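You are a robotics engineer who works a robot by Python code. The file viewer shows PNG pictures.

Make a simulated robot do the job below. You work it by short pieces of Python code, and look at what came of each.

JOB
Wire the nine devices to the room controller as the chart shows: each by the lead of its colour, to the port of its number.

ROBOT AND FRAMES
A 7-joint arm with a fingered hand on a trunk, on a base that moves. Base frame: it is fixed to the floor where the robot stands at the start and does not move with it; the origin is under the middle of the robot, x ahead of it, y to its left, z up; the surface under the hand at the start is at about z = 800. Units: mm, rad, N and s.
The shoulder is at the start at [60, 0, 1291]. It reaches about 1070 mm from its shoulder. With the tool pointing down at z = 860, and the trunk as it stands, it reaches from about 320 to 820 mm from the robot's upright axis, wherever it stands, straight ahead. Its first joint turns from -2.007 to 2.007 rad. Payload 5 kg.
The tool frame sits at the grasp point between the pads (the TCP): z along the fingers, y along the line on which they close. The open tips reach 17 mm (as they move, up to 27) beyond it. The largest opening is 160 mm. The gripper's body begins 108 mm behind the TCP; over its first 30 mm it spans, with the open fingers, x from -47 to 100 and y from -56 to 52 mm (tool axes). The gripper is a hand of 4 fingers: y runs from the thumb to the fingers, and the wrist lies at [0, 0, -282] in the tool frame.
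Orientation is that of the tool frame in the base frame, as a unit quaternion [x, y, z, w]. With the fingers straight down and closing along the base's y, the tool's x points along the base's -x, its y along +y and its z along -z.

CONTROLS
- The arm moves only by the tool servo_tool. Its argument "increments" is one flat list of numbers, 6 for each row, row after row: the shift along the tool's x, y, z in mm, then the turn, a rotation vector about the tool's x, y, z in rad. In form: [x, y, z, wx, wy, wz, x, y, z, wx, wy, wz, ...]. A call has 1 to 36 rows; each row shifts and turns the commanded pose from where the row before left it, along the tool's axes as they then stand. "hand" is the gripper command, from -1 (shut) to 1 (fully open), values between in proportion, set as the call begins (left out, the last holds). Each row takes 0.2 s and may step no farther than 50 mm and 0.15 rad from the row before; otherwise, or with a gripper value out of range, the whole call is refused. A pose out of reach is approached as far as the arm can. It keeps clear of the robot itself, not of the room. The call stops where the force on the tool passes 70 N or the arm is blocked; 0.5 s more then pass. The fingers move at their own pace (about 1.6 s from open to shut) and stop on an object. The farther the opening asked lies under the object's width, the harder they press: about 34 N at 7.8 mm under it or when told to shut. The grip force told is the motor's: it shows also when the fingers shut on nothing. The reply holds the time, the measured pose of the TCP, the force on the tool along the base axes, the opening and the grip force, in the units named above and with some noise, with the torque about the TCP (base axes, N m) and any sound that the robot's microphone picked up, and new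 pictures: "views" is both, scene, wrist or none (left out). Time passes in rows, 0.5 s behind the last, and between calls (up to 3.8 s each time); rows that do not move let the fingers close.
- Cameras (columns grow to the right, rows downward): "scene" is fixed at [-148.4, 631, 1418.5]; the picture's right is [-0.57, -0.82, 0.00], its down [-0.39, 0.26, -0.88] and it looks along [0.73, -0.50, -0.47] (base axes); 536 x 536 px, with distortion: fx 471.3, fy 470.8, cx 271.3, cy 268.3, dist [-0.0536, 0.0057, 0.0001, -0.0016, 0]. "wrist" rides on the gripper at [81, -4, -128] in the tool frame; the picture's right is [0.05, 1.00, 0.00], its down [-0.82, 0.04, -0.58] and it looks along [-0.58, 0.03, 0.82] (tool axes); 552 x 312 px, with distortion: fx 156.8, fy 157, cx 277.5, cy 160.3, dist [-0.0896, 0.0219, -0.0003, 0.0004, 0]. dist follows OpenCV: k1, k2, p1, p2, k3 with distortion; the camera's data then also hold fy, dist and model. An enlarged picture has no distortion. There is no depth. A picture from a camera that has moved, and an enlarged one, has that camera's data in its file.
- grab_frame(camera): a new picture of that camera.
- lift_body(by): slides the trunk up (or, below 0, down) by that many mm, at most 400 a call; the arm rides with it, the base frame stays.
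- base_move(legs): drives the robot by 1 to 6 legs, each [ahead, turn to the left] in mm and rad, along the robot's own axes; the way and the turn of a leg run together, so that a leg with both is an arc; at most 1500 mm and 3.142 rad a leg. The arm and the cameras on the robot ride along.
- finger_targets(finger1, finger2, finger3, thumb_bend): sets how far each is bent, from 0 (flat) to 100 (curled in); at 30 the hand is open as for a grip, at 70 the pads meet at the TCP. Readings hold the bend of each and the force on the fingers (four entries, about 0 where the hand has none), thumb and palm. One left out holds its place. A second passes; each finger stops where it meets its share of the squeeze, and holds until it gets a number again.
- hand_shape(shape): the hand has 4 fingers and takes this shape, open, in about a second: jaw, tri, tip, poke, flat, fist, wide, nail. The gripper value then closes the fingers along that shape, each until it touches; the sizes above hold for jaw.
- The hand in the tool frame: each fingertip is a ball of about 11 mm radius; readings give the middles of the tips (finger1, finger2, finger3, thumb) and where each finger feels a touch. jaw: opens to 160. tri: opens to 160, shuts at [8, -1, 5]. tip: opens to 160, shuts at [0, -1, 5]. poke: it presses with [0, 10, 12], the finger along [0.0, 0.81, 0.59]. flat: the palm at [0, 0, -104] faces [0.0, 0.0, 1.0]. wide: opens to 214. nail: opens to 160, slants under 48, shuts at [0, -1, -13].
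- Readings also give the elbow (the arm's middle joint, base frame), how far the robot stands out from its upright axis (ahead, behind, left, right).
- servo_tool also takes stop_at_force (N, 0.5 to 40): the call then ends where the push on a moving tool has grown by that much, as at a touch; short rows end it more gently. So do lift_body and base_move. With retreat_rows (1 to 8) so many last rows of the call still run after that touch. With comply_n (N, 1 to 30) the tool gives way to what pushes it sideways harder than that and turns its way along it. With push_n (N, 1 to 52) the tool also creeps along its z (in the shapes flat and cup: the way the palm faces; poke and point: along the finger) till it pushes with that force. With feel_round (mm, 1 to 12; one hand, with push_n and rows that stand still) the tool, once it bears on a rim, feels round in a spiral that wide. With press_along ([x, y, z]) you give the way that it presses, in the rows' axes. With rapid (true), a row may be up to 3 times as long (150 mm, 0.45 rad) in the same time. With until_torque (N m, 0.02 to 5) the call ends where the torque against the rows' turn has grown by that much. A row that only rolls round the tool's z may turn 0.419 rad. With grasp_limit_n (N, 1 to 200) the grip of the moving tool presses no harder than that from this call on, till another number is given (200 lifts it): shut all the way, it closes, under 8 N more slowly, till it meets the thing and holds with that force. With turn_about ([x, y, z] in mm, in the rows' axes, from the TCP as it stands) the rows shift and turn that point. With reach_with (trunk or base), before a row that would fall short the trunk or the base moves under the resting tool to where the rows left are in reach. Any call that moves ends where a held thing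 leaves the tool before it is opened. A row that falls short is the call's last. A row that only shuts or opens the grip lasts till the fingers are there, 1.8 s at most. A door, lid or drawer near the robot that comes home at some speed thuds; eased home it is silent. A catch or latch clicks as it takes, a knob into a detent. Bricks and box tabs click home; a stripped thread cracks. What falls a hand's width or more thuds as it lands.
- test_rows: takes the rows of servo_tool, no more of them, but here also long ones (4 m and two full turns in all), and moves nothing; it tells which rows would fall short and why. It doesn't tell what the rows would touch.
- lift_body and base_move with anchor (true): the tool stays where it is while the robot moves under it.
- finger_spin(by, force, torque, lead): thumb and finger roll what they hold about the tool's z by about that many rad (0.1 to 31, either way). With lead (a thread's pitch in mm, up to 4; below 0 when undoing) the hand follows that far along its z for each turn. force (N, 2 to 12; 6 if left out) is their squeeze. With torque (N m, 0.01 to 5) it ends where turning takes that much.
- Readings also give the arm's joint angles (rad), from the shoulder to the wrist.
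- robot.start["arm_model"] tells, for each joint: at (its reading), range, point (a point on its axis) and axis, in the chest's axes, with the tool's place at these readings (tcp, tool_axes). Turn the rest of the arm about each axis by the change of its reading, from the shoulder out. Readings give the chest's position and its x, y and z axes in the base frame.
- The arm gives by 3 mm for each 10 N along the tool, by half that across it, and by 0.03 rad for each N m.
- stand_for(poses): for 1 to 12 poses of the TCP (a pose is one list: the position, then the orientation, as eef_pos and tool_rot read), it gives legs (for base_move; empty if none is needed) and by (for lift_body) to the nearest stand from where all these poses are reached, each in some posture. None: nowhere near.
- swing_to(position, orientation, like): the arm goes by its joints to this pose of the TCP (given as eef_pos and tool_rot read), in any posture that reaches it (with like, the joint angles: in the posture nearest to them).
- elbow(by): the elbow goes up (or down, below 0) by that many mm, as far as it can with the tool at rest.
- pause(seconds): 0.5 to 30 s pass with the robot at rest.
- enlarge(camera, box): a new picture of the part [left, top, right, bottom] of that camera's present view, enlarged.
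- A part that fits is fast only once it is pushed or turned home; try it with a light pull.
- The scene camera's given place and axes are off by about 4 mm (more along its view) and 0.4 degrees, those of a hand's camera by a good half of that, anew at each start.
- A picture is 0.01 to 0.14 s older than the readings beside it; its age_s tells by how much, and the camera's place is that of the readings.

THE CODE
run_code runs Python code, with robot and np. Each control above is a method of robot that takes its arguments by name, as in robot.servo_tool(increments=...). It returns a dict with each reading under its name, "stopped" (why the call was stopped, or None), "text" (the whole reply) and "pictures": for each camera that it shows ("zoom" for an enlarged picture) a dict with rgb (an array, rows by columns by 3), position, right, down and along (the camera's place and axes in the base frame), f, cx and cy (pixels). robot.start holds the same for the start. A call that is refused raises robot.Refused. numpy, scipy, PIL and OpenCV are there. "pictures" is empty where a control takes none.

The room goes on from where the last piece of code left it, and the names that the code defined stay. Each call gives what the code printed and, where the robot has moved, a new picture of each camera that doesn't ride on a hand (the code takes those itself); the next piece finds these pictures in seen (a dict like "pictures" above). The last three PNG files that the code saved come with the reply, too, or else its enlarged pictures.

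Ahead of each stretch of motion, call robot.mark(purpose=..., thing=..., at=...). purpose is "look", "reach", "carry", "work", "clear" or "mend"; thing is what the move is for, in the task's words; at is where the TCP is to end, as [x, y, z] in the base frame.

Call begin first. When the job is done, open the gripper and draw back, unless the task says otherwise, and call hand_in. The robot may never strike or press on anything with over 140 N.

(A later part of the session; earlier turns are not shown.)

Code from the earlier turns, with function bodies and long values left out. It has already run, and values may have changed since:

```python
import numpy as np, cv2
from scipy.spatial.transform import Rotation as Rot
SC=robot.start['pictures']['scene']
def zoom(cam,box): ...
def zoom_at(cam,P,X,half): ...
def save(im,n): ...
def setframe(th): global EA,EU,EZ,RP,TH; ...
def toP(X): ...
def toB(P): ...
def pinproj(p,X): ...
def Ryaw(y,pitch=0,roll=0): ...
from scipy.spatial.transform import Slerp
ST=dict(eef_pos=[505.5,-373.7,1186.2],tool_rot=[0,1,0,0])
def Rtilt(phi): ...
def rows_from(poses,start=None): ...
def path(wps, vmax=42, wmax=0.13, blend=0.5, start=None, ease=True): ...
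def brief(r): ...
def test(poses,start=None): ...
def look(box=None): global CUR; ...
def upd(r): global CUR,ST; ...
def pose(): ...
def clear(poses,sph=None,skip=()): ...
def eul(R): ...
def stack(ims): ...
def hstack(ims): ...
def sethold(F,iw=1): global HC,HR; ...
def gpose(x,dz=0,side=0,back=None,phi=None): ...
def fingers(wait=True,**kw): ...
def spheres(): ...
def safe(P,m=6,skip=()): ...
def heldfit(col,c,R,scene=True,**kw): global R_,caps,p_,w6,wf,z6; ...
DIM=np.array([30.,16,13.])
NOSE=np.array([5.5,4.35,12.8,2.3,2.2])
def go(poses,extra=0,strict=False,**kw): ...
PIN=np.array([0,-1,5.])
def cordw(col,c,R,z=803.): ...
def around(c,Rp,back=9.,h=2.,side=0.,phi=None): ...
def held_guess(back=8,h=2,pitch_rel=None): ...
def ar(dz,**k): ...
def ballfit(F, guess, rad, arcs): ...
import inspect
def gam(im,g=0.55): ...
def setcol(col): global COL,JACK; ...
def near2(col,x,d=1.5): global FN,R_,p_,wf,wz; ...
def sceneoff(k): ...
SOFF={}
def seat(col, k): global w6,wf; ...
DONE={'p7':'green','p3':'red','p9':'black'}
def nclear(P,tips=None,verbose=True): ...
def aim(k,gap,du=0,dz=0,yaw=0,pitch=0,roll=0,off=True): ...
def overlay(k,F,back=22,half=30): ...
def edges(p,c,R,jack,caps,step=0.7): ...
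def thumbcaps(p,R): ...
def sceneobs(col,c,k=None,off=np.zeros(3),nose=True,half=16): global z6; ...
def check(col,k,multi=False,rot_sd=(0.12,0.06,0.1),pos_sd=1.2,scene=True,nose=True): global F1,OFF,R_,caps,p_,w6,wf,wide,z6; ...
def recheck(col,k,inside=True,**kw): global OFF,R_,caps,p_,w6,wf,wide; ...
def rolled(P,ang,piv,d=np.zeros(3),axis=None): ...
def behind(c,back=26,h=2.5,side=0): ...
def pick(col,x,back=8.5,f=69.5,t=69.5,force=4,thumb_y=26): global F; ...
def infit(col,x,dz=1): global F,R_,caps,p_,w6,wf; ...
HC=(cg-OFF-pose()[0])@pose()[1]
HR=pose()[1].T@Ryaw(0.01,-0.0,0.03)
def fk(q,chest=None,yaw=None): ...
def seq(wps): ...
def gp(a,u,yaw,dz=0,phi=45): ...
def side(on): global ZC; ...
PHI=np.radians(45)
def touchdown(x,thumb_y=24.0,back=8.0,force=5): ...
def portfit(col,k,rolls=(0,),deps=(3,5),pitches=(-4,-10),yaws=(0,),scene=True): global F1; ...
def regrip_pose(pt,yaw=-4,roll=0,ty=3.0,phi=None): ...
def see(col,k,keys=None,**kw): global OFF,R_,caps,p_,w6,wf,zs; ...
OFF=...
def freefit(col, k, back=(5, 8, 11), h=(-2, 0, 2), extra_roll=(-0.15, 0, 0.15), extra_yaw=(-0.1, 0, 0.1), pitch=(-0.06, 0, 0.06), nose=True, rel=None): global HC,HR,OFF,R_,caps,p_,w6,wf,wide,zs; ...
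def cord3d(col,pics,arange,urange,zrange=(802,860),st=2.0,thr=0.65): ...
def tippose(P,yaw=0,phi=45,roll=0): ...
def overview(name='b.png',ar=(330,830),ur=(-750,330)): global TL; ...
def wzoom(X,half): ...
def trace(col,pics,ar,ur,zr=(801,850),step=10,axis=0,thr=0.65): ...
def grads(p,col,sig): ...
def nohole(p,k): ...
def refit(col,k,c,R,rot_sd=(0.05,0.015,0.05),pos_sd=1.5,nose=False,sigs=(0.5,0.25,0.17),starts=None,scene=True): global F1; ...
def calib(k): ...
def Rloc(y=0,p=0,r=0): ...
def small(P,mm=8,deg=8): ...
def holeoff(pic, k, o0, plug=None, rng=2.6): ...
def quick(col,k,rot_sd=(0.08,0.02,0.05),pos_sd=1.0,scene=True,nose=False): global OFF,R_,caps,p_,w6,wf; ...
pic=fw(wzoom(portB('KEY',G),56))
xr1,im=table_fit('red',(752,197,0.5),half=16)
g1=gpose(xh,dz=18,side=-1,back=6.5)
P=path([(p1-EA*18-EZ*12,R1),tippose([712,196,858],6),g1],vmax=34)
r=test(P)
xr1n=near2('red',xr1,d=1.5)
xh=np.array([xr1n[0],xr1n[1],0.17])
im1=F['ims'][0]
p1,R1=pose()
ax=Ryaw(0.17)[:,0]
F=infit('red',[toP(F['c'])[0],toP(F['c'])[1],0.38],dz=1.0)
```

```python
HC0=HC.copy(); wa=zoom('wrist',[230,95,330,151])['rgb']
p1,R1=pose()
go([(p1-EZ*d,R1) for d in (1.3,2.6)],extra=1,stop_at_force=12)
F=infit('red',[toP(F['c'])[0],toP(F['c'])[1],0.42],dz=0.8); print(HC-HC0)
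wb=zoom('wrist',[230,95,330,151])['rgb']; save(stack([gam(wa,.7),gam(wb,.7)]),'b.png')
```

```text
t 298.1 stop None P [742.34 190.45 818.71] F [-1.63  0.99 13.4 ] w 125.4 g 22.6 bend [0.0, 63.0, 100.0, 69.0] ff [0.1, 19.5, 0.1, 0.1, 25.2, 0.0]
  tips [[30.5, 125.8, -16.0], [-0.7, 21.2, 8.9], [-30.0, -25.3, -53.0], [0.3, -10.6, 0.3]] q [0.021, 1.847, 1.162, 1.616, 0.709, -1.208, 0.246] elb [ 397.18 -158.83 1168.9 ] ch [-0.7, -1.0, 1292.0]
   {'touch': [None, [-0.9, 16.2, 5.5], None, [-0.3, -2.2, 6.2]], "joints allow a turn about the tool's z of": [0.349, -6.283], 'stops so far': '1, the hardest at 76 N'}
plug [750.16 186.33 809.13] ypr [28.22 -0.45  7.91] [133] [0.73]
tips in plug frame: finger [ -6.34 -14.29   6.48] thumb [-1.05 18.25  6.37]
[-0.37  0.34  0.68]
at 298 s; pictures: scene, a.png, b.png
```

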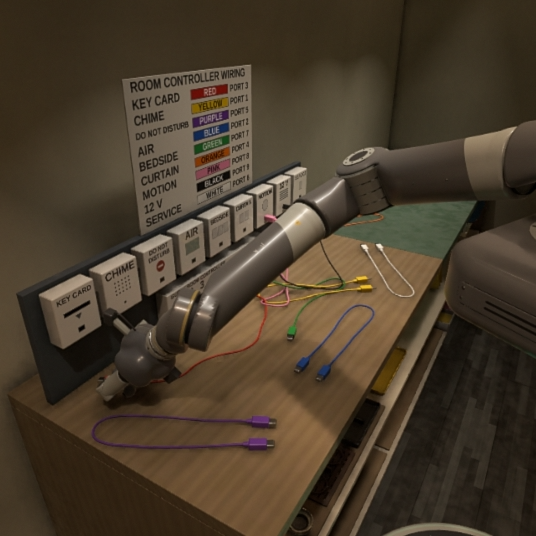

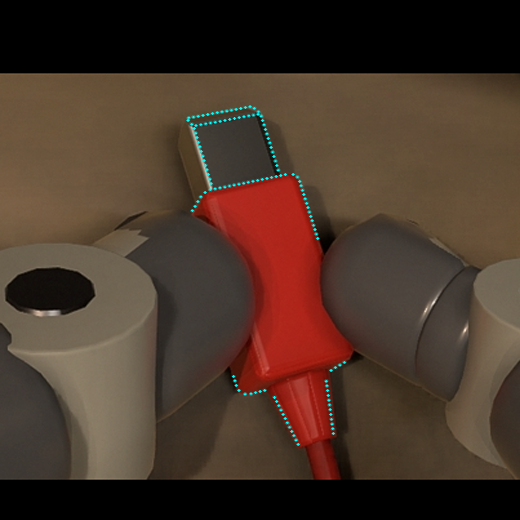

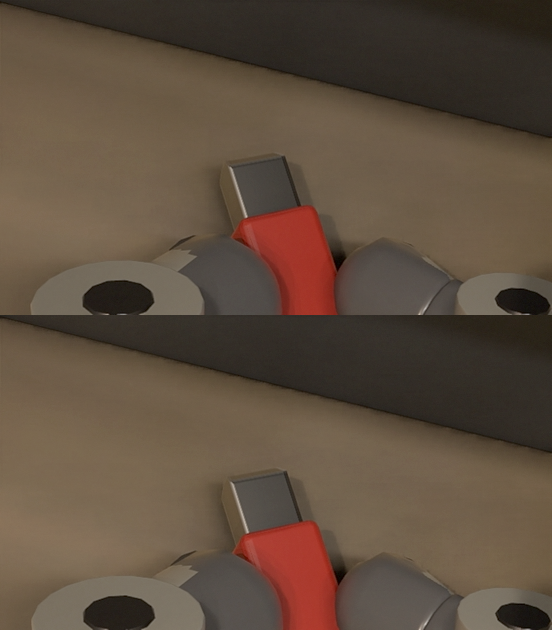

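```python
import inspect
import marshal, dis
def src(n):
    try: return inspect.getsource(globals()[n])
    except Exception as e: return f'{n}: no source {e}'
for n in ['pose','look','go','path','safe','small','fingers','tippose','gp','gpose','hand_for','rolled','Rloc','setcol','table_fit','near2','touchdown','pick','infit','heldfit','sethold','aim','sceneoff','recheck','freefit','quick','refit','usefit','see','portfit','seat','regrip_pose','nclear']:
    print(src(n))
```

```text
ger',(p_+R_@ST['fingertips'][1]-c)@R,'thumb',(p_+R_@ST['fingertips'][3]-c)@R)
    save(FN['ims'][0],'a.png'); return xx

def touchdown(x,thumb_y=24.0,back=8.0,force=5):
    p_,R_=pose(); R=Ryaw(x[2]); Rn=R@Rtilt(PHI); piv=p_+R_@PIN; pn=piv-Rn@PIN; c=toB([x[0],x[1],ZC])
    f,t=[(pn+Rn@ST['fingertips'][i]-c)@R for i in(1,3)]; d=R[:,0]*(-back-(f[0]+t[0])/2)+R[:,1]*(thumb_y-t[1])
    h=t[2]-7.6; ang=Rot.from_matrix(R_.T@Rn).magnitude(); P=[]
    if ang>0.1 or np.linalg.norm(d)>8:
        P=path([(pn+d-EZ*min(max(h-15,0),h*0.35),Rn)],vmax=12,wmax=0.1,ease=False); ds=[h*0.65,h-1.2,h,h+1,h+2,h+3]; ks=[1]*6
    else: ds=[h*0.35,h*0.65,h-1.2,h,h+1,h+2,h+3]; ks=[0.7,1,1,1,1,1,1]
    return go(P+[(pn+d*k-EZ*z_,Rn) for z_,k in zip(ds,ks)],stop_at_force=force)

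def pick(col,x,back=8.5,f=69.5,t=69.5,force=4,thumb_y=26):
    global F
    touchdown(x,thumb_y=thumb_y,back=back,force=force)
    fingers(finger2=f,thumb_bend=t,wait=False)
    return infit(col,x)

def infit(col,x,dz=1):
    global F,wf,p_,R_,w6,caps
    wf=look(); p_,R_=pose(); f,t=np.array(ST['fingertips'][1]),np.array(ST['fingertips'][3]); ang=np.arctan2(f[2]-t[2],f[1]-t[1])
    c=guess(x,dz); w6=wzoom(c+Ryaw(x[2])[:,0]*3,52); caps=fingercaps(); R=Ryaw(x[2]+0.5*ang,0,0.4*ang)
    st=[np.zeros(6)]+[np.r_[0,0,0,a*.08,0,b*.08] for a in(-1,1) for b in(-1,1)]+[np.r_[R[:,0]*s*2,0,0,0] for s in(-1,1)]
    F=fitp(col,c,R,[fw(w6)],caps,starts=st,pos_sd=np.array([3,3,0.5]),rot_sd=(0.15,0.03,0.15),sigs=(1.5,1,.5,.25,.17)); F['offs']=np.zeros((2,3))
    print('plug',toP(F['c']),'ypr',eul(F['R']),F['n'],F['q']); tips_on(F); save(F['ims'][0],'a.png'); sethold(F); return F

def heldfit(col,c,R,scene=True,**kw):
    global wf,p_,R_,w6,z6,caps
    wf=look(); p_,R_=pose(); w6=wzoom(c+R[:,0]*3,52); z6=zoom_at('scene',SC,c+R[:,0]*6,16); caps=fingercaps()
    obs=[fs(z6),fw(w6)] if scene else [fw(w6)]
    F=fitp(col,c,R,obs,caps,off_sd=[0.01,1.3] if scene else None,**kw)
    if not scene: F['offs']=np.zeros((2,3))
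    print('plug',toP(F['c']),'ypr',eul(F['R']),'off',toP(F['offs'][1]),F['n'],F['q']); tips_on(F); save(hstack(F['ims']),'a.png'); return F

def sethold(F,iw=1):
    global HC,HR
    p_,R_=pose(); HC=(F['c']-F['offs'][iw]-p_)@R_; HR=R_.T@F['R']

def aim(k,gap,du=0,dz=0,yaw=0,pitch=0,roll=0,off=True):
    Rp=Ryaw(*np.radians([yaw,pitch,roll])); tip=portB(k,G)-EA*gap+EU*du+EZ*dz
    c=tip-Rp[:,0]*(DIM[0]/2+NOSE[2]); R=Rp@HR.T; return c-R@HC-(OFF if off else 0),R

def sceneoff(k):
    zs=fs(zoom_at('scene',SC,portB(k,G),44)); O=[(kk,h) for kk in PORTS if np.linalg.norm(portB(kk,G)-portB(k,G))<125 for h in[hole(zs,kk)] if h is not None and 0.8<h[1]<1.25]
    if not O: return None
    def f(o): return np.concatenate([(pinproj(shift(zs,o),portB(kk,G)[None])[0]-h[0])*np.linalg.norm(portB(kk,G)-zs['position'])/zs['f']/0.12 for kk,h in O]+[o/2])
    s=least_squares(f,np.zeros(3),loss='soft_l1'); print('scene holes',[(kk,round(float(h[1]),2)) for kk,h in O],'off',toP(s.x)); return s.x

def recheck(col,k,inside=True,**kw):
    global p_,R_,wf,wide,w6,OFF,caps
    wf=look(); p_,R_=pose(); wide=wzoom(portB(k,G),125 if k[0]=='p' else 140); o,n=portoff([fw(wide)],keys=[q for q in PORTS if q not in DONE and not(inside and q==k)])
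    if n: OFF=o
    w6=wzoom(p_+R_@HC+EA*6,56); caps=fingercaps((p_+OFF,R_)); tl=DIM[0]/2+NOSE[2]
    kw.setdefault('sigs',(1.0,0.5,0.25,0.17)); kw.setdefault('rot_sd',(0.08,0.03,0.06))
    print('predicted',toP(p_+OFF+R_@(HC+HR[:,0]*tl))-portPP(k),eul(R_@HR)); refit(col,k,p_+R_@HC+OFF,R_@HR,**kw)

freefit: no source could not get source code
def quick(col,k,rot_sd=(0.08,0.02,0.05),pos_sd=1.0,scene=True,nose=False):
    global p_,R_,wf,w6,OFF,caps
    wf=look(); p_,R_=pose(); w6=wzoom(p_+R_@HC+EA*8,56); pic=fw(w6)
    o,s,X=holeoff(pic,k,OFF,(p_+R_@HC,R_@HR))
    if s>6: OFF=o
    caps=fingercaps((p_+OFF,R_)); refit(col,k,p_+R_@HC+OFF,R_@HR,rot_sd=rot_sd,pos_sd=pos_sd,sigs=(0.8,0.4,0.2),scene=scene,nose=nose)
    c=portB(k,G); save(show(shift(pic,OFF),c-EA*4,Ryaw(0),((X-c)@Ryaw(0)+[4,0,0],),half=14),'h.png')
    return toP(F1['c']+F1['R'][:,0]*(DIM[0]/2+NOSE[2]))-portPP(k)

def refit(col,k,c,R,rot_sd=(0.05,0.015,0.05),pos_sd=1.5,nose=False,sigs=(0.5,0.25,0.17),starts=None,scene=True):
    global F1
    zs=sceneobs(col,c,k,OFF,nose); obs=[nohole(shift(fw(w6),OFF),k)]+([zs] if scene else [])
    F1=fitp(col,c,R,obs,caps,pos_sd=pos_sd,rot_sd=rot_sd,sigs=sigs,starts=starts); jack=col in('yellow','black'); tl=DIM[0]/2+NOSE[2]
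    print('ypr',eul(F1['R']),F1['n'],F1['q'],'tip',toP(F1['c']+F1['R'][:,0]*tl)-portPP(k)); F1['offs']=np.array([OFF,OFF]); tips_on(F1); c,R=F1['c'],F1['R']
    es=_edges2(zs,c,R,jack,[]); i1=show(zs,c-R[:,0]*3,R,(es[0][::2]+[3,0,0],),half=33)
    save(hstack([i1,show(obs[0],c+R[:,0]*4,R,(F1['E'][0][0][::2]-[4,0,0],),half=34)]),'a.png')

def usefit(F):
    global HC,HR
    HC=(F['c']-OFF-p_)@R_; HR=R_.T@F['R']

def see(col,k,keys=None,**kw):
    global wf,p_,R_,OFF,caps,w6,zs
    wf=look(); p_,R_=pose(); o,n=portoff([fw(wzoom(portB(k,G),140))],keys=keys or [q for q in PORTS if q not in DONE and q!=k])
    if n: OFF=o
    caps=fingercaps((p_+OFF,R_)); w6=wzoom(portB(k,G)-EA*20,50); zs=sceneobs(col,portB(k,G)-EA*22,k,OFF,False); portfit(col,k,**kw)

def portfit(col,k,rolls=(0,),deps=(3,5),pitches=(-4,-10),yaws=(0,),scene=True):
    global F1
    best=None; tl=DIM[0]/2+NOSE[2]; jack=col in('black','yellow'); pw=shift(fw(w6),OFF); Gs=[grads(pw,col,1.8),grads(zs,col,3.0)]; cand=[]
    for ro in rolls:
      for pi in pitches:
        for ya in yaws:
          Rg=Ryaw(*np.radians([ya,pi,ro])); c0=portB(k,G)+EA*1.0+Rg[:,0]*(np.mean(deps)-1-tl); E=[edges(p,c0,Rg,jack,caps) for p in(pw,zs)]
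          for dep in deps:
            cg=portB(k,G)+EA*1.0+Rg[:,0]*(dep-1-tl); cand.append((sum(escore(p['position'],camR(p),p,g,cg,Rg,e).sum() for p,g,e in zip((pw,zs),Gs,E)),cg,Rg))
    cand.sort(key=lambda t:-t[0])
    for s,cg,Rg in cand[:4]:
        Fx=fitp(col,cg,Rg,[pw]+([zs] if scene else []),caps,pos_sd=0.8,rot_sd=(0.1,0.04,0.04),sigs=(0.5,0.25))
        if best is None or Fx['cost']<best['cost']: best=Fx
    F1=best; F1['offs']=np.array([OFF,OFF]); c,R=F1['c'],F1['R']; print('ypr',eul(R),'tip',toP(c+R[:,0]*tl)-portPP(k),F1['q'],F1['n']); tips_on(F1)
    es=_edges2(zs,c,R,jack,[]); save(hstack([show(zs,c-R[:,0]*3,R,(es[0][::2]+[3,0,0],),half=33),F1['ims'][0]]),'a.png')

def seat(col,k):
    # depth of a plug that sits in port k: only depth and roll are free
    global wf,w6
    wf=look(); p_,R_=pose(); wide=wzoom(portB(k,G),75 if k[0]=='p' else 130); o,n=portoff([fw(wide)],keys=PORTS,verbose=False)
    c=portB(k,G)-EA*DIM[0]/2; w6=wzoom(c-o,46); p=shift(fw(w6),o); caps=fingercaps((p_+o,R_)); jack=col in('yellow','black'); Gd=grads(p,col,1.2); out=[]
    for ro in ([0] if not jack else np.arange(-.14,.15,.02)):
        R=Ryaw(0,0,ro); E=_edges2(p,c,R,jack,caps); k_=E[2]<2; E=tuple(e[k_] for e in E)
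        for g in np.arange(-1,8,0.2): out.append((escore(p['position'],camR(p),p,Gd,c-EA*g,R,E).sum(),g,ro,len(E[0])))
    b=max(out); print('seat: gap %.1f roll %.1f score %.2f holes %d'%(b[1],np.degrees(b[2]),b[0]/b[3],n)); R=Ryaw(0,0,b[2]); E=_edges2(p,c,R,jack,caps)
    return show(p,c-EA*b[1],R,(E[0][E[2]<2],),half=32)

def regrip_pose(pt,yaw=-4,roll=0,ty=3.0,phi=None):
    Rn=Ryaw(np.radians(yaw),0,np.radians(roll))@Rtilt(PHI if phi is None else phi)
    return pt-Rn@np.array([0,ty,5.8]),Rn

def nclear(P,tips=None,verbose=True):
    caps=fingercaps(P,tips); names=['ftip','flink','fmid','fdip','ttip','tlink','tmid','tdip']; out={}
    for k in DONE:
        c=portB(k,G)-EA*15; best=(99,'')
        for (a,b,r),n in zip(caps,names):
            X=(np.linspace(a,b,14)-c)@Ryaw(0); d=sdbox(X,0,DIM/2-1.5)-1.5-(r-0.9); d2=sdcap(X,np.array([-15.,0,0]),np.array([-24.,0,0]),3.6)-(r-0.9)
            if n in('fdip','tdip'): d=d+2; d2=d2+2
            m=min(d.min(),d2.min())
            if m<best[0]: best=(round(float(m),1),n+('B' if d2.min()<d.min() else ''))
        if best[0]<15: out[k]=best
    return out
at 298 s; pictures: none, as the robot has not moved
```

```python
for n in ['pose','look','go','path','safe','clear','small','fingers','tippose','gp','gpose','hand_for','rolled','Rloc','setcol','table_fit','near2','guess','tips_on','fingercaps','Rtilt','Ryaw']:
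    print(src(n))
print(DIM,NOSE,PIN,PHI,HC,eul(pose()[1]@HR),OFF,SOFF.keys(),DONE)
```

```text
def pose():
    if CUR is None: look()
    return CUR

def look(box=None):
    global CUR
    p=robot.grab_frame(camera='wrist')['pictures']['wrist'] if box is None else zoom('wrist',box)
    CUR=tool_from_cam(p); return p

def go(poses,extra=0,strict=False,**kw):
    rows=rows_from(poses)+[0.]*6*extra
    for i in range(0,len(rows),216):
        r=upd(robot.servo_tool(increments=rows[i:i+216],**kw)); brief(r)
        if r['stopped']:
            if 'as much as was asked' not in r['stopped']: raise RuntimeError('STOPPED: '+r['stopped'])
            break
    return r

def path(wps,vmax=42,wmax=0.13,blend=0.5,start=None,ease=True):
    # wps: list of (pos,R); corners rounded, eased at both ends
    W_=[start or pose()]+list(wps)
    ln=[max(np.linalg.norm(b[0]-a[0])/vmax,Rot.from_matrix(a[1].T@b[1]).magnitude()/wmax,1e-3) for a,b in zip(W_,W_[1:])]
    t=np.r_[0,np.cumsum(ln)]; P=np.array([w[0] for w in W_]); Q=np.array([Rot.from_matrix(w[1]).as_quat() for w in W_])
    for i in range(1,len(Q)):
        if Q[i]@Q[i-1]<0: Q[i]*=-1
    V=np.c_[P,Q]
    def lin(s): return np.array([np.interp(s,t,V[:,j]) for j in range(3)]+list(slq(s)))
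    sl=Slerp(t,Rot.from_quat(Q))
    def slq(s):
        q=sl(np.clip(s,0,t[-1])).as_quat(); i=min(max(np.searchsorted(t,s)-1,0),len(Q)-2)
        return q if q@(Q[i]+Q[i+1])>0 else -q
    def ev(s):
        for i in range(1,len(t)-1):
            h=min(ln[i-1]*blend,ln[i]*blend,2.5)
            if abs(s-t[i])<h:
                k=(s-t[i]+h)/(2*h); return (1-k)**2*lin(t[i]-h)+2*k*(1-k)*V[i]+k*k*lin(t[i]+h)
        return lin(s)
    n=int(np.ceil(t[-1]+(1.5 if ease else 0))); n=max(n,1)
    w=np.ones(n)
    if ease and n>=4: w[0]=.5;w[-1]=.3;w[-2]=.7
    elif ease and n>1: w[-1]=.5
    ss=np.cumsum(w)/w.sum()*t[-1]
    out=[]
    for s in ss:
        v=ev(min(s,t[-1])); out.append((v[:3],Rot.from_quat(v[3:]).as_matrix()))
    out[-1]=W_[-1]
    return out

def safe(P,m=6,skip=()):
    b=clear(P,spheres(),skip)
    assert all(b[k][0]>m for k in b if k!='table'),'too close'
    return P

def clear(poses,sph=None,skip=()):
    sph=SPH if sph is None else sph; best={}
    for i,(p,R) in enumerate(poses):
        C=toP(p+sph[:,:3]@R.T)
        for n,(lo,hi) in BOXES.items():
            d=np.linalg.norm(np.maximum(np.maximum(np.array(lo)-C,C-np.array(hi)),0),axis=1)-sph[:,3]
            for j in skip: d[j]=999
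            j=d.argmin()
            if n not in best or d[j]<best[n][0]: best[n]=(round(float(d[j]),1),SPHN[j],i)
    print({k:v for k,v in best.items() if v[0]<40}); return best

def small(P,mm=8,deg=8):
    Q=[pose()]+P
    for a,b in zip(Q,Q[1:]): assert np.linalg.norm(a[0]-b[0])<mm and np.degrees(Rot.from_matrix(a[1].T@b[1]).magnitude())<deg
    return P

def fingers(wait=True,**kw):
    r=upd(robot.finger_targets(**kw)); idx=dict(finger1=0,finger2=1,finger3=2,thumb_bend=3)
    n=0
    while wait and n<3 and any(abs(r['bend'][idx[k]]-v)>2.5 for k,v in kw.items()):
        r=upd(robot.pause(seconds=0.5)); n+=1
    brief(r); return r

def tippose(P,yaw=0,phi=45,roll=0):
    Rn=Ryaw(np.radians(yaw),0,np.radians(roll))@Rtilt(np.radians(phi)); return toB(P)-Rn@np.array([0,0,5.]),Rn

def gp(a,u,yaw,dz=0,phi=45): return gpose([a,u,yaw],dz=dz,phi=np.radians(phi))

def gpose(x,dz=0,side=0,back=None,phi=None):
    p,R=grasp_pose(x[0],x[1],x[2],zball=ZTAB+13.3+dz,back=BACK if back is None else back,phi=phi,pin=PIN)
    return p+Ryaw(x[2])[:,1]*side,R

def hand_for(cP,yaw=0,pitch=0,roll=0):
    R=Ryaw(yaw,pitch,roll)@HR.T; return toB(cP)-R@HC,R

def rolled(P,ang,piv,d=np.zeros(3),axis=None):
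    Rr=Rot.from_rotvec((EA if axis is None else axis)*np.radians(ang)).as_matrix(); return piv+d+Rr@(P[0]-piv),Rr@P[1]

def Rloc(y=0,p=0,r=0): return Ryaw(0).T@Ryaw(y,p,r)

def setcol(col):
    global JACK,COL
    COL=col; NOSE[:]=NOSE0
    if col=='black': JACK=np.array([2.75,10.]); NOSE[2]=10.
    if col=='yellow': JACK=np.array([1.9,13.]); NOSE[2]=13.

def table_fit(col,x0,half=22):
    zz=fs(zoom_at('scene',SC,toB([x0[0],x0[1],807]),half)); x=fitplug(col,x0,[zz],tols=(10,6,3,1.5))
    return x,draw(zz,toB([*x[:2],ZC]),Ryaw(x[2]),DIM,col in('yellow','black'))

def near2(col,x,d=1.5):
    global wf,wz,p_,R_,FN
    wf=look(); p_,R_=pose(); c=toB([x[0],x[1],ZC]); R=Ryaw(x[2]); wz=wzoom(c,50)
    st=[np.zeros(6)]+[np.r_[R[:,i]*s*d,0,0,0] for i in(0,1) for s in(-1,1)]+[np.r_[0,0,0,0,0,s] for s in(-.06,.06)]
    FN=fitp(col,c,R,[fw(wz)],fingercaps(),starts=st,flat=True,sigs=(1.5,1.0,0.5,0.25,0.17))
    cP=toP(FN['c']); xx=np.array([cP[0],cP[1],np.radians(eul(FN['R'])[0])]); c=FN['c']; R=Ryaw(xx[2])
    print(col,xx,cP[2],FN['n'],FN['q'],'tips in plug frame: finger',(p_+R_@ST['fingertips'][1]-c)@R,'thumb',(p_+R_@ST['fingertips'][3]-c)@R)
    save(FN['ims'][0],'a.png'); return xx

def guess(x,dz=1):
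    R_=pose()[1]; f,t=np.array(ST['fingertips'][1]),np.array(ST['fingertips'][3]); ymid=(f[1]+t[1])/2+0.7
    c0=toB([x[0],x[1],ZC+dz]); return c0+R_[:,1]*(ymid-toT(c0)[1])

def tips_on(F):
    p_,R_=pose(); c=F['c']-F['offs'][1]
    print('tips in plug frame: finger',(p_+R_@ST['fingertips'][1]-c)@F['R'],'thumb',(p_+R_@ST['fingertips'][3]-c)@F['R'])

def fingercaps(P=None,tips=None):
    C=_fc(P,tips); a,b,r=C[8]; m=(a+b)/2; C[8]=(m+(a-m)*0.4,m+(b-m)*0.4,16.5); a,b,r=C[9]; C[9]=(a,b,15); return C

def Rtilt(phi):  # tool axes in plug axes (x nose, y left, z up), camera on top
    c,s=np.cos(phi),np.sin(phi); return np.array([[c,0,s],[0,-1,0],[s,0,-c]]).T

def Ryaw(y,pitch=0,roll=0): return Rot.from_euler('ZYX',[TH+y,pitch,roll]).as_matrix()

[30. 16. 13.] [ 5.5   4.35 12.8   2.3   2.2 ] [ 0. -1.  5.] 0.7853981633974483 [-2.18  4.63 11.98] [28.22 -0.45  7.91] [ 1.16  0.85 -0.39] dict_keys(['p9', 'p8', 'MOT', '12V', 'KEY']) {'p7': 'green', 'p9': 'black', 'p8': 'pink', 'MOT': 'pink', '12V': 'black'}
at 298 s; pictures: none, as the robot has not moved
```

```python
SC=robot.grab_frame(camera='scene')['pictures']['scene']
wf=look(); p_,R_=pose(); print(toP(p_),eul(R_@Rtilt(PHI).T)); print({k:ST[k] for k in ST if k not in('pictures','text')})
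save(hstack([zoom_at('scene',SC,p_,170)['rgb'] if isinstance(zoom_at('scene',SC,p_,170),dict) else SC['rgb'], wzoom(p_+R_@HC,60)['rgb']]),'a.png')
overview()
```

```text
[742.34 190.45 818.71] [ 9.41 -0.63 -4.16]
{'stopped': None, 'time': 298.1, 'eef_pos': [589.8, 489.6, 818.0], 'tool_rot': [0.876, 0.288, 0.379, -0.083], 'contact_force': [-1.9, 0.2, 13.4], 'moment': [-0.04, -0.08, -0.02], 'gripper_width': 125.4, 'grip_force': 22.6, 'shape': 'fingers', 'bend': [0.0, 63.0, 100.0, 69.0], 'finger forces': [0.1, 19.5, 0.1, 0.1, 25.2, 0.0], 'fingertips': [[30.5, 125.8, -16.0], [-0.7, 21.2, 8.9], [-30.0, -25.3, -53.0], [0.3, -10.6, 0.3]], 'touch': [None, [-0.9, 16.2, 5.5], None, [-0.3, -2.2, 6.2]], 'joint angles': [0.021, 1.847, 1.162, 1.616, 0.709, -1.208, 0.246], 'elbow': [427.0, 25.5, 1168.9], "joints allow a turn about the tool's z of": [0.349, -6.283], 'trunk travel left (down, up)': [-900.0, 90.0], 'robot x, y, heading': [-0.4, 3.0, -0.005], 'stands out': [681.0, 302.0, 544.0, 345.0], 'chest position': [-0.7, -1.0, 1292.0], 'chest axes': [[1.0, -0.0072, 0.0009], [0.0072, 1.0, 0.0005], [-0.0009, -0.0005, 1.0]], 'stops so far': '1, the hardest at 76 N'}
Traceback (most recent call last):
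  File "code207", line 4, in <module>
    save(hstack([zoom_at('scene',SC,p_,170)['rgb'] if isinstance(zoom_at('scene',SC,p_,170),dict) else SC['rgb'], wzoom(p_+R_@HC,60)['rgb']]),'a.png')
                                                                 ~~~~~~~^^^^^^^^^^^^^^^^^^^
  File "code4", line 40, in zoom_at
    return zoom(cam,[u-half,v-half,u+half,v+half])
  File "code4", line 37, in zoom
    def zoom(cam,box): return robot.enlarge(camera=cam,box=[float(b) for b in box])['pictures']['zoom']
                              ~~~~~~~~~~~~~^^^^^^^^^^^^^^^^^^^^^^^^^^^^^^^^^^^^^^^^
Refused: -56.61620998558848 is not a number from 0 to 536
at 298 s; pictures: none, as the robot has not moved
```

```python
save(hstack([SC['rgb'], wzoom(p_+R_@HC,60)['rgb']]),'a.png')
overview()
```

```text
at 298 s; pictures: a.png, b.png
```

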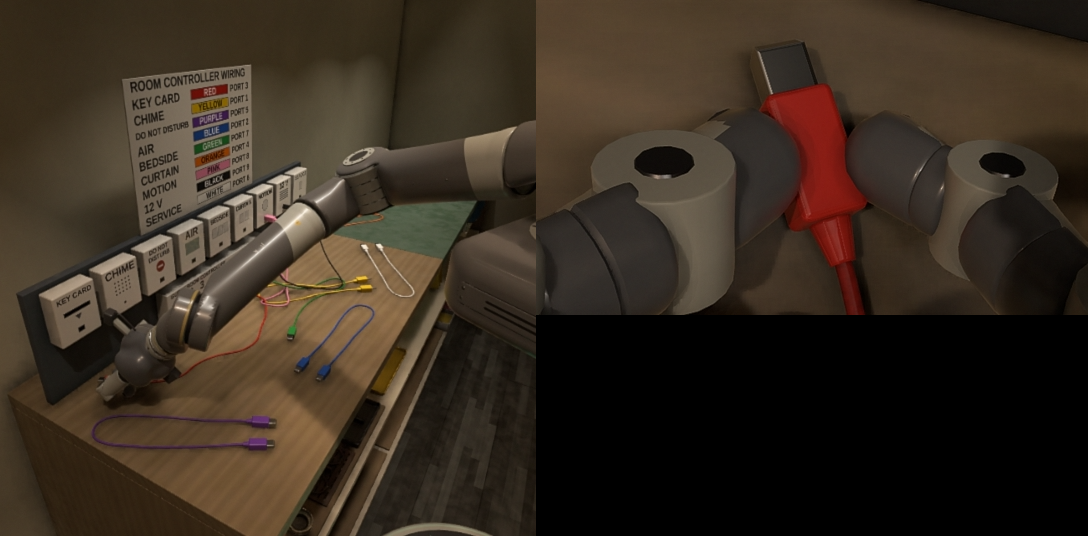

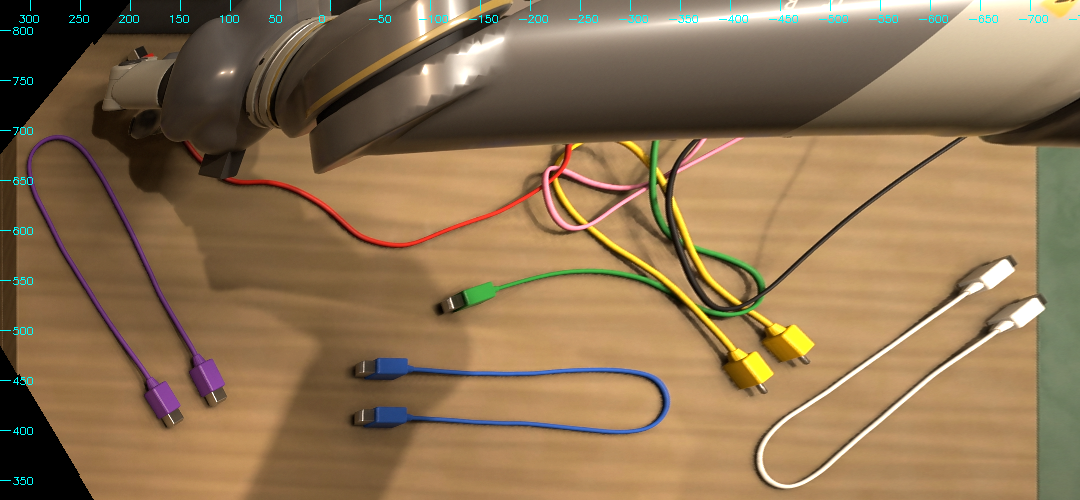

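```python
p0,R0=pose(); pc=p0-EZ*5.5   # commanded
A=aim('KEY',12)
print(toP(A[0]),eul(A[1]@Rtilt(PHI).T))
Rm=Slerp([0,1],Rot.from_matrix([R0,A[1]]))
W=[(p0+EZ*6-EA*3,R0),(p0+EZ*22-EA*32,Rm(0.15).as_matrix()),(A[0]-EA*18-EZ*45,Rm(0.8).as_matrix()),(A[0]-EA*10,A[1]),A]
P=path(W,vmax=22,wmax=0.1)
print(len(P)); b=clear(P,spheres()); print(test(P))
for p,R in P: print(toP(p),toP(p+R@HC))
```

```text
[716.87 226.65 954.54] [-18.62  -2.74 -11.81]
10
{'board': (14.9, 'f1tip', 0), 'wall': (26.9, 'f1tip', 0), 'table': (8.3, 'f2tip', 0), 'dev': (27.9, 'f1dip', 0)}
10 every row is in reach
fingertips at the last pose, as now bent (base frame): [[576.0, 396.0, 1005.0], [564.0, 489.0, 945.0], [493.0, 531.0, 955.0], [554.0, 520.0, 944.0]]
{'stopped': None, 'text': 'every row is in reach\nfingertips at the last pose, as now bent (base frame): [[576.0, 396.0, 1005.0], [564.0, 489.0, 945.0], [493.0, 531.0, 955.0], [554.0, 520.0, 944.0]]', 'every row is in reach': '', 'fingertips at the last pose, as now bent (base frame)': [[576.0, 396.0, 1005.0], [564.0, 489.0, 945.0], [493.0, 531.0, 955.0], [554.0, 520.0, 944.0]], 'pictures': {}}
[736.24 190.45 826.41] [744.03 186.25 816.85]
[718.92 190.84 836.64] [726.52 186.14 827.16]
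[708.97 195.88 850.84] [716.28 190.52 841.48]
[705.69 205.13 868.62] [712.56 198.97 859.42]
[702.7  214.56 886.56] [709.07 207.64 877.54]
[700.74 222.53 904.85] [706.58 214.94 896.01]
[701.68 226.32 924.12] [707.08 218.25 915.44]
[705.04 226.65 944.22] [710.08 218.23 935.65]
[710.78 226.65 954.48] [715.65 218.07 945.97]
[716.87 226.65 954.54] [721.74 218.07 946.03]
at 298 s; pictures: scene
```

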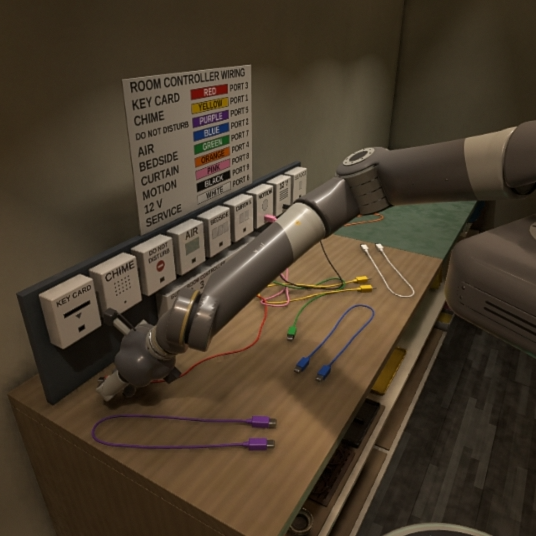

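```python
def go2(P,pre,**kw):
    R=pose()[1]; rows=list(R.T@pre)+[0.,0.,0.]+rows_from(P)
    r=upd(robot.servo_tool(increments=[float(x) for x in rows],**kw)); brief(r); return r
def hp(a,u,z,yaw,roll=0,phi=45): return tippose([a,u,z],yaw,phi,roll)
p0,R0=pose()
for (e,yw) in [((560,240,930),70),((520,250,950),75)]:
    E1=hp(*e,yw,-4)
    Rm=Slerp([0,1],Rot.from_matrix([R0,E1[1]]))
    P=path([(p0+EZ*6-EA*4,R0),(p0+EZ*22-EA*45,Rm(0.05).as_matrix()),E1],vmax=28,wmax=0.12)
    E2=hp(e[0]-50,e[1]+190,e[2]+30,yw+8,-4)
    P2=path([E2],start=E1,vmax=30)
    print(len(P),len(P2)); clear(P+P2,spheres()); print(test(P+P2)['text'])
```

```text
12 9
{'board': (16.9, 'f1tip', 0), 'wall': (28.9, 'f1tip', 0), 'table': (8.9, 'f2tip', 0), 'dev': (25.4, 'f1tip', 3)}
21 every row is in reach
fingertips at the last pose, as now bent (base frame): [[399.0, 641.0, 998.0], [301.0, 614.0, 953.0], [269.0, 540.0, 973.0], [271.0, 601.0, 956.0]]
every row is in reach
fingertips at the last pose, as now bent (base frame): [[399.0, 641.0, 998.0], [301.0, 614.0, 953.0], [269.0, 540.0, 973.0], [271.0, 601.0, 956.0]]
13 9
{'board': (16.6, 'f1tip', 0), 'wall': (28.6, 'f1tip', 0), 'table': (8.7, 'f2tip', 0), 'dev': (28.3, 'f1dip', 0)}
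22 every row is in reach
fingertips at the last pose, as now bent (base frame): [[356.0, 643.0, 1018.0], [261.0, 608.0, 973.0], [235.0, 531.0, 993.0], [232.0, 593.0, 977.0]]
every row is in reach
fingertips at the last pose, as now bent (base frame): [[356.0, 643.0, 1018.0], [261.0, 608.0, 973.0], [235.0, 531.0, 993.0], [232.0, 593.0, 977.0]]
at 298 s; pictures: scene
```

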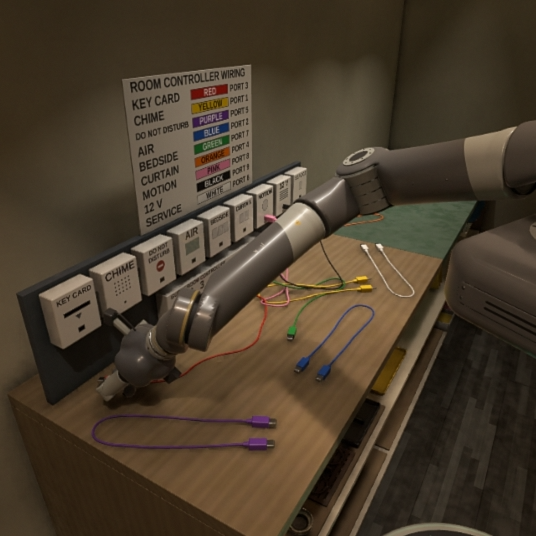

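```python
p0,R0=pose(); E1=hp(590,200,870,58,-4)
Rm=Slerp([0,1],Rot.from_matrix([R0,E1[1]]))
P=safe(path([(p0+EZ*6-EA*4,R0),(p0+EZ*18-EA*45,Rm(0.05).as_matrix()),E1],vmax=24,wmax=0.12))
robot.mark(purpose='mend',thing='red lead',at=[float(x) for x in E1[0]])
r=go2(P,EZ*5.5)
wf=look(); p_,R_=pose(); print(toP(p_))
F=heldfit('red',p_+R_@HC,R_@HR,scene=False,pos_sd=2,rot_sd=(0.15,0.1,0.15),sigs=(1.5,1,.5,.25,.17))
```

```text
{'board': (15.1, 'f1tip', 0), 'wall': (27.1, 'f1tip', 0), 'table': (7.6, 'f2tip', 0), 'dev': (28.8, 'f1dip', 0)}
t 301.0 stop None P [589.53 196.32 871.39] F [ 0.14 -0.4   0.3 ] w 125.5 g 18.1 bend [0.0, 63.0, 100.0, 70.0] ff [0.1, 17.9, 0.0, 0.0, 18.0, 0.1]
  tips [[30.5, 125.8, -16.0], [0.0, 23.0, 9.6], [-30.0, -25.3, -53.0], [0.3, -10.6, 0.3]] q [0.283, 1.464, 0.918, 2.035, 0.499, -0.393, -0.351] elb [ 363.67 -260.99 1309.4 ] ch [-1.1, 0.5, 1292.7]
   {'touch': [None, [-2.1, 16.5, 7.3], None, [-0.2, -0.7, 5.1]], "joints allow a turn about the tool's z of": [1.92, -6.283], 'stops so far': '1, the hardest at 76 N'}
[589.53 196.32 871.39]
plug [597.16 199.19 862.6 ] ypr [75.64  1.35  6.88] off [0. 0. 0.] [140] [0.77]
tips in plug frame: finger [ -5.44 -17.14   5.51] thumb [-1.23 17.46  6.  ]
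at 301 s; pictures: scene, a.png
```

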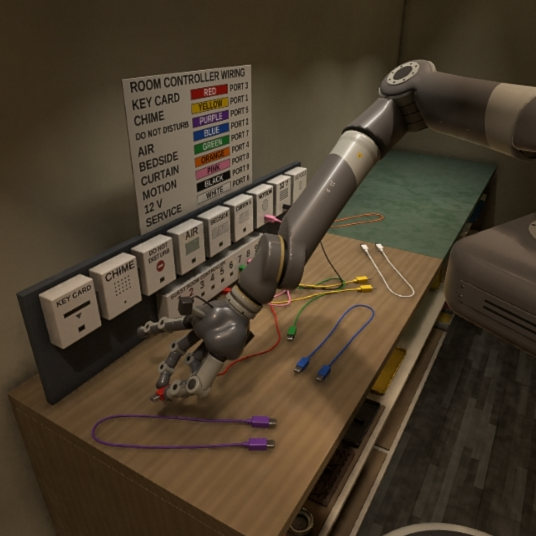

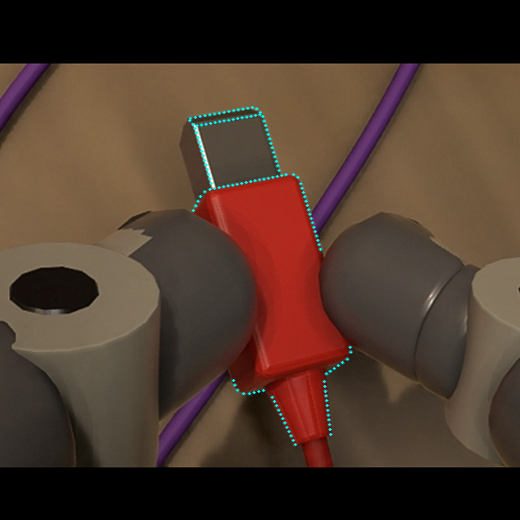

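```python
SC=seen['scene']; sethold(F)
z=zoom_at('scene',SC,toB([660,-240,810]),45); save(gam(z['rgb'],0.7),'a.png')
P=path([hp(540,330,900,72,-4)],vmax=12); print(test(P)['text'])
```

```text
14 every row is in reach
fingertips at the last pose, as now bent (base frame): [[469.0, 550.0, 946.0], [370.0, 534.0, 901.0], [330.0, 463.0, 920.0], [338.0, 524.0, 904.0]]
every row is in reach
fingertips at the last pose, as now bent (base frame): [[469.0, 550.0, 946.0], [370.0, 534.0, 901.0], [330.0, 463.0, 920.0], [338.0, 524.0, 904.0]]
at 301 s; pictures: scene, a.png
```

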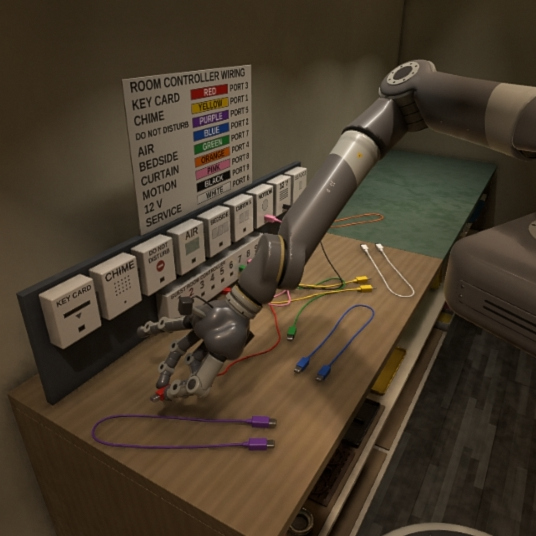

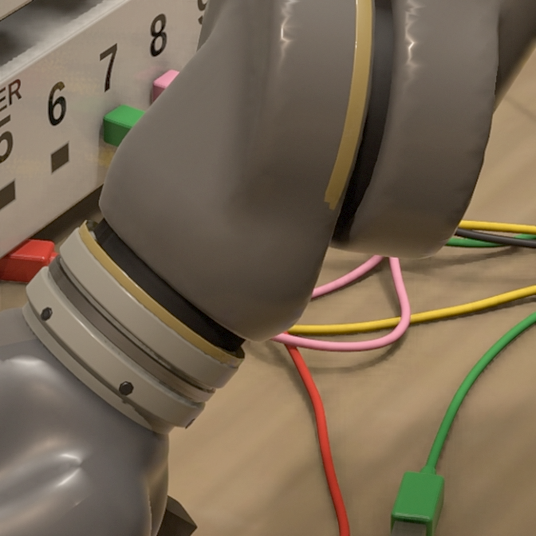

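```python
print(pinproj(SC,toB([655,-222,805])[None]),pinproj(SC,toB([765,-212,805])[None]))
for e,yw,ph in [((590,200,870),58,45),((540,330,900),72,45),((480,300,880),80,45),((480,300,880),80,60),((600,330,900),60,45),((600,330,900),40,45),((420,280,880),60,45),((520,330,880),45,45),((520,330,980),72,45)]:
    p,R=hp(*e,yw,-4,ph); print(e,yw,ph,pinproj(SC,np.array([p,p+R@[0,0,-130],p+R@[0,0,-282]])).round().tolist())
```

```text
[[264.59 297.73]] [[226.  288.2]]
(590, 200, 870) 58 45 [[170.0, 386.0], [219.0, 328.0], [279.0, 259.0]]
(540, 330, 900) 72 45 [[132.0, 437.0], [186.0, 359.0], [247.0, 270.0]]
(480, 300, 880) 80 45 [[181.0, 450.0], [228.0, 368.0], [280.0, 277.0]]
(480, 300, 880) 80 60 [[181.0, 450.0], [238.0, 375.0], [296.0, 298.0]]
(600, 330, 900) 60 45 [[102.0, 421.0], [158.0, 353.0], [225.0, 272.0]]
(600, 330, 900) 40 45 [[102.0, 422.0], [160.0, 368.0], [236.0, 297.0]]
(420, 280, 880) 60 45 [[225.0, 458.0], [285.0, 387.0], [358.0, 302.0]]
(520, 330, 880) 45 45 [[145.0, 454.0], [207.0, 396.0], [288.0, 320.0]]
(520, 330, 980) 72 45 [[135.0, 399.0], [192.0, 316.0], [258.0, 220.0]]
at 301 s; pictures: none, as the robot has not moved
```

```python
E=hp(540,300,970,70,-4); P=safe(path([E],vmax=20))
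robot.mark(purpose='work',thing='red lead',at=[float(x) for x in E[0]])
r=go(P,stop_at_force=2.5,extra=0)
SC=robot.grab_frame(camera='scene')['pictures']['scene']
z=zoom_at('scene',SC,toB([680,-220,810]),45); wf=look(); p_,R_=pose(); save(hstack([gam(z['rgb'],0.7),wzoom(p_+R_@HC,52)['rgb']]),'a.png')
```

```text
{}
t 307.5 stop None P [537.51 296.41 973.56] F [0.31 0.19 0.2 ] w 124.6 g 17.8 bend [0.0, 63.0, 100.0, 70.0] ff [0.0, 17.3, 0.1, 0.1, 17.8, 0.0]
  tips [[30.5, 125.8, -16.0], [0.0, 23.0, 9.6], [-30.0, -25.3, -53.0], [-0.1, -8.6, 0.9]] q [0.093, 1.176, 0.986, 2.138, 0.632, -0.271, -0.319] elb [ 383.79 -186.57 1422.5 ] ch [-1.0, 0.2, 1292.7]
   {'touch': [None, [-1.8, 16.4, 8.6], None, [-0.2, 0.2, 5.7]], "joints allow a turn about the tool's z of": [4.014, -6.283], 'stops so far': '1, the hardest at 76 N'}
at 308 s; pictures: scene, a.png
```

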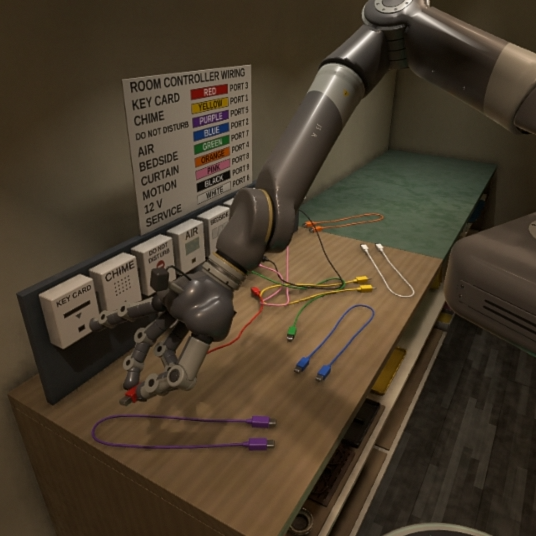

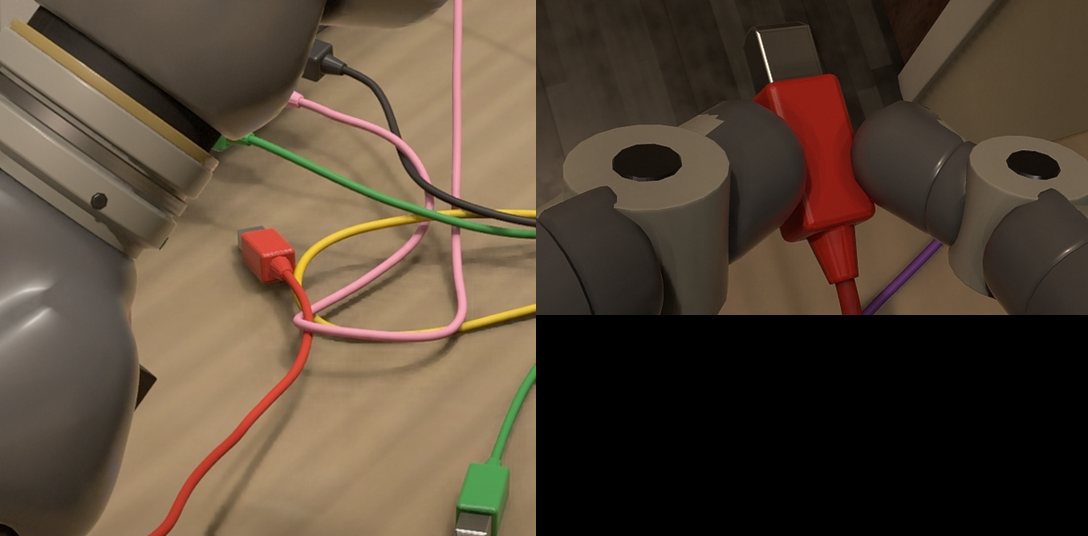

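```python
Rg=R_@HR; st=[np.r_[0,0,0,Rg[:,0]*a+Rg[:,2]*b] for a in(0,.15,.3,.45) for b in(-.08,0.05)]
F=heldfit('red',p_+R_@HC,Rg,scene=True,pos_sd=2,rot_sd=(0.3,0.1,0.15),sigs=(1.5,1,.5,.25,.17),starts=st)
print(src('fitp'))
```

```text
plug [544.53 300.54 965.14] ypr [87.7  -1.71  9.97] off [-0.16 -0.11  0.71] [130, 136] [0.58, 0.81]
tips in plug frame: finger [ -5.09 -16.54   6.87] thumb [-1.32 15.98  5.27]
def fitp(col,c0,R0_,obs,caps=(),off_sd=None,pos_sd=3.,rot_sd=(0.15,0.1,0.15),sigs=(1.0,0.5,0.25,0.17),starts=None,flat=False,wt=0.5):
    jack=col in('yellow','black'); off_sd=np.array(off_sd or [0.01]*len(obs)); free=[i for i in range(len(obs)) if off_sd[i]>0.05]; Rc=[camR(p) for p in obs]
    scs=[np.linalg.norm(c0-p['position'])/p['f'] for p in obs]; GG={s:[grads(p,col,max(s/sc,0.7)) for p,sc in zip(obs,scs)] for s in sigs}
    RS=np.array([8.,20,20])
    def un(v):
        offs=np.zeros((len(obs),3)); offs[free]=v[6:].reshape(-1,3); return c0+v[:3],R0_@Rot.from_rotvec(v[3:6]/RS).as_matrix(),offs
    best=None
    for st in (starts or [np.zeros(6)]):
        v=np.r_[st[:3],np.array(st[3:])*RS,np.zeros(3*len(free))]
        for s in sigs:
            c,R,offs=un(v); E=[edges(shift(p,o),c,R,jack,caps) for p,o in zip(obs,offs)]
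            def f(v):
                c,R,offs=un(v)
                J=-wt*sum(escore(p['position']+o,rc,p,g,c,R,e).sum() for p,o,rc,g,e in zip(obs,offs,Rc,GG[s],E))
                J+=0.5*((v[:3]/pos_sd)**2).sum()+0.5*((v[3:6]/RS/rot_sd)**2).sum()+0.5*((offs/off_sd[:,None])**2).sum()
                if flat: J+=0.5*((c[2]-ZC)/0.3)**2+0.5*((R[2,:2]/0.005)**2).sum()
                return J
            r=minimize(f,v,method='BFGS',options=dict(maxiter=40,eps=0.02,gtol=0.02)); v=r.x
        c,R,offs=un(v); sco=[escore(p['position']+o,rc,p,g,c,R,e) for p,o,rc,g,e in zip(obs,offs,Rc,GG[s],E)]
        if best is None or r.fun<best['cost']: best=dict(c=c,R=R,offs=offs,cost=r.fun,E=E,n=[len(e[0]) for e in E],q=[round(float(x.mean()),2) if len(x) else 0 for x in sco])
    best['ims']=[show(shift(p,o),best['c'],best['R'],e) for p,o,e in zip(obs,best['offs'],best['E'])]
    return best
at 308 s; pictures: a.png
```

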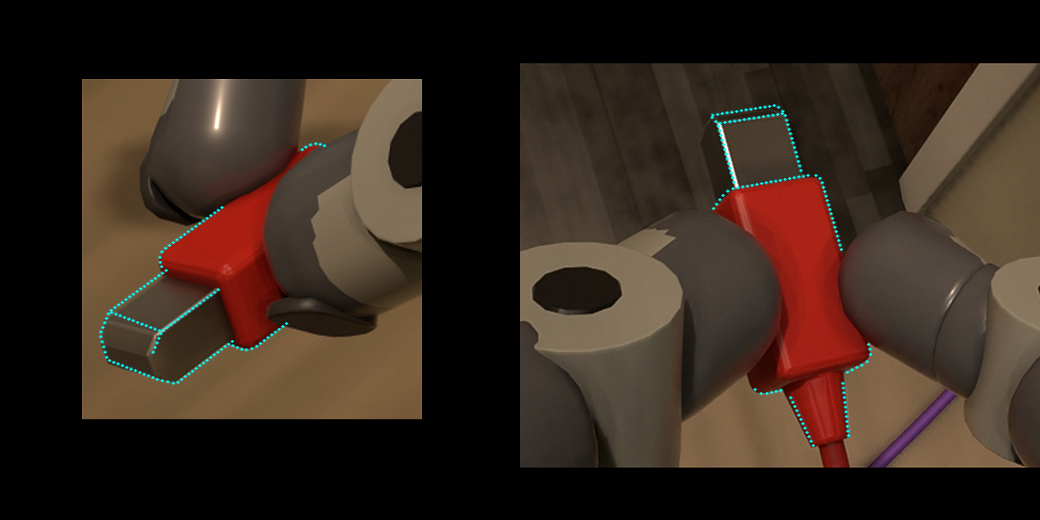

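```python
sethold(F)
E=hp(430,345,1110,78,-4,32); P=safe(path([E],vmax=20)); print(test(P)['text'][:60])
robot.mark(purpose='work',thing='red lead',at=[float(x) for x in E[0]])
r=go(P,stop_at_force=2.2,extra=0)
SC=robot.grab_frame(camera='scene')['pictures']['scene']
z=zoom_at('scene',SC,toB([680,-220,810]),55); wf=look(); p_,R_=pose(); save(hstack([gam(z['rgb'],0.7),wzoom(p_+R_@HC,52)['rgb']]),'a.png')
```

```text
{}
11 every row is in reach
fingertips at the last pose, as now bent (base frame): [[359.0, 539.0, 1154.0], [264.0, 504.0, 1109.0], [228.0, 436.0, 1143.0], [234.0, 492.0, 1114.0]]
every row is in reach
fingertips at the last pose, as now be
t 309.6 stop stopped in row 2: the held thing left the tool; the commanded pose is now the measured one P [527.05 302.39 990.32] F [-0.26  1.56  0.8 ] w 121.1 g 0.0 bend [0.0, 70.0, 100.0, 78.0] ff [0.0, 0.0, 0.0, 0.0, 0.0, 0.0]
  tips [[30.5, 125.8, -16.0], [0.0, 11.8, 4.9], [-30.0, -25.3, -53.0], [-0.2, -5.0, -0.6]] q [0.065, 1.096, 0.997, 2.169, 0.719, -0.264, -0.34] elb [ 377.74 -171.01 1446.5 ] ch [-0.5, 0.2, 1290.8]
   {"joints allow a turn about the tool's z of": [4.014, -6.109], 'heard': 'thud', 'stops so far': '1, the hardest at 76 N', 'stopped in row 2': 'the held thing left the tool; the commanded pose is now the measured one'}
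Traceback (most recent call last):
  File "code216", line 5, in <module>
    r=go(P,stop_at_force=2.2,extra=0)
  File "code63", line 7, in go
    if 'as much as was asked' not in r['stopped']: raise RuntimeError('STOPPED: '+r['stopped'])
                                                   ^^^^^^^^^^^^^^^^^^^^^^^^^^^^^^^^^^^^^^^^^^^^
RuntimeError: STOPPED: stopped in row 2: the held thing left the tool; the commanded pose is now the measured one
at 310 s; pictures: scene
```

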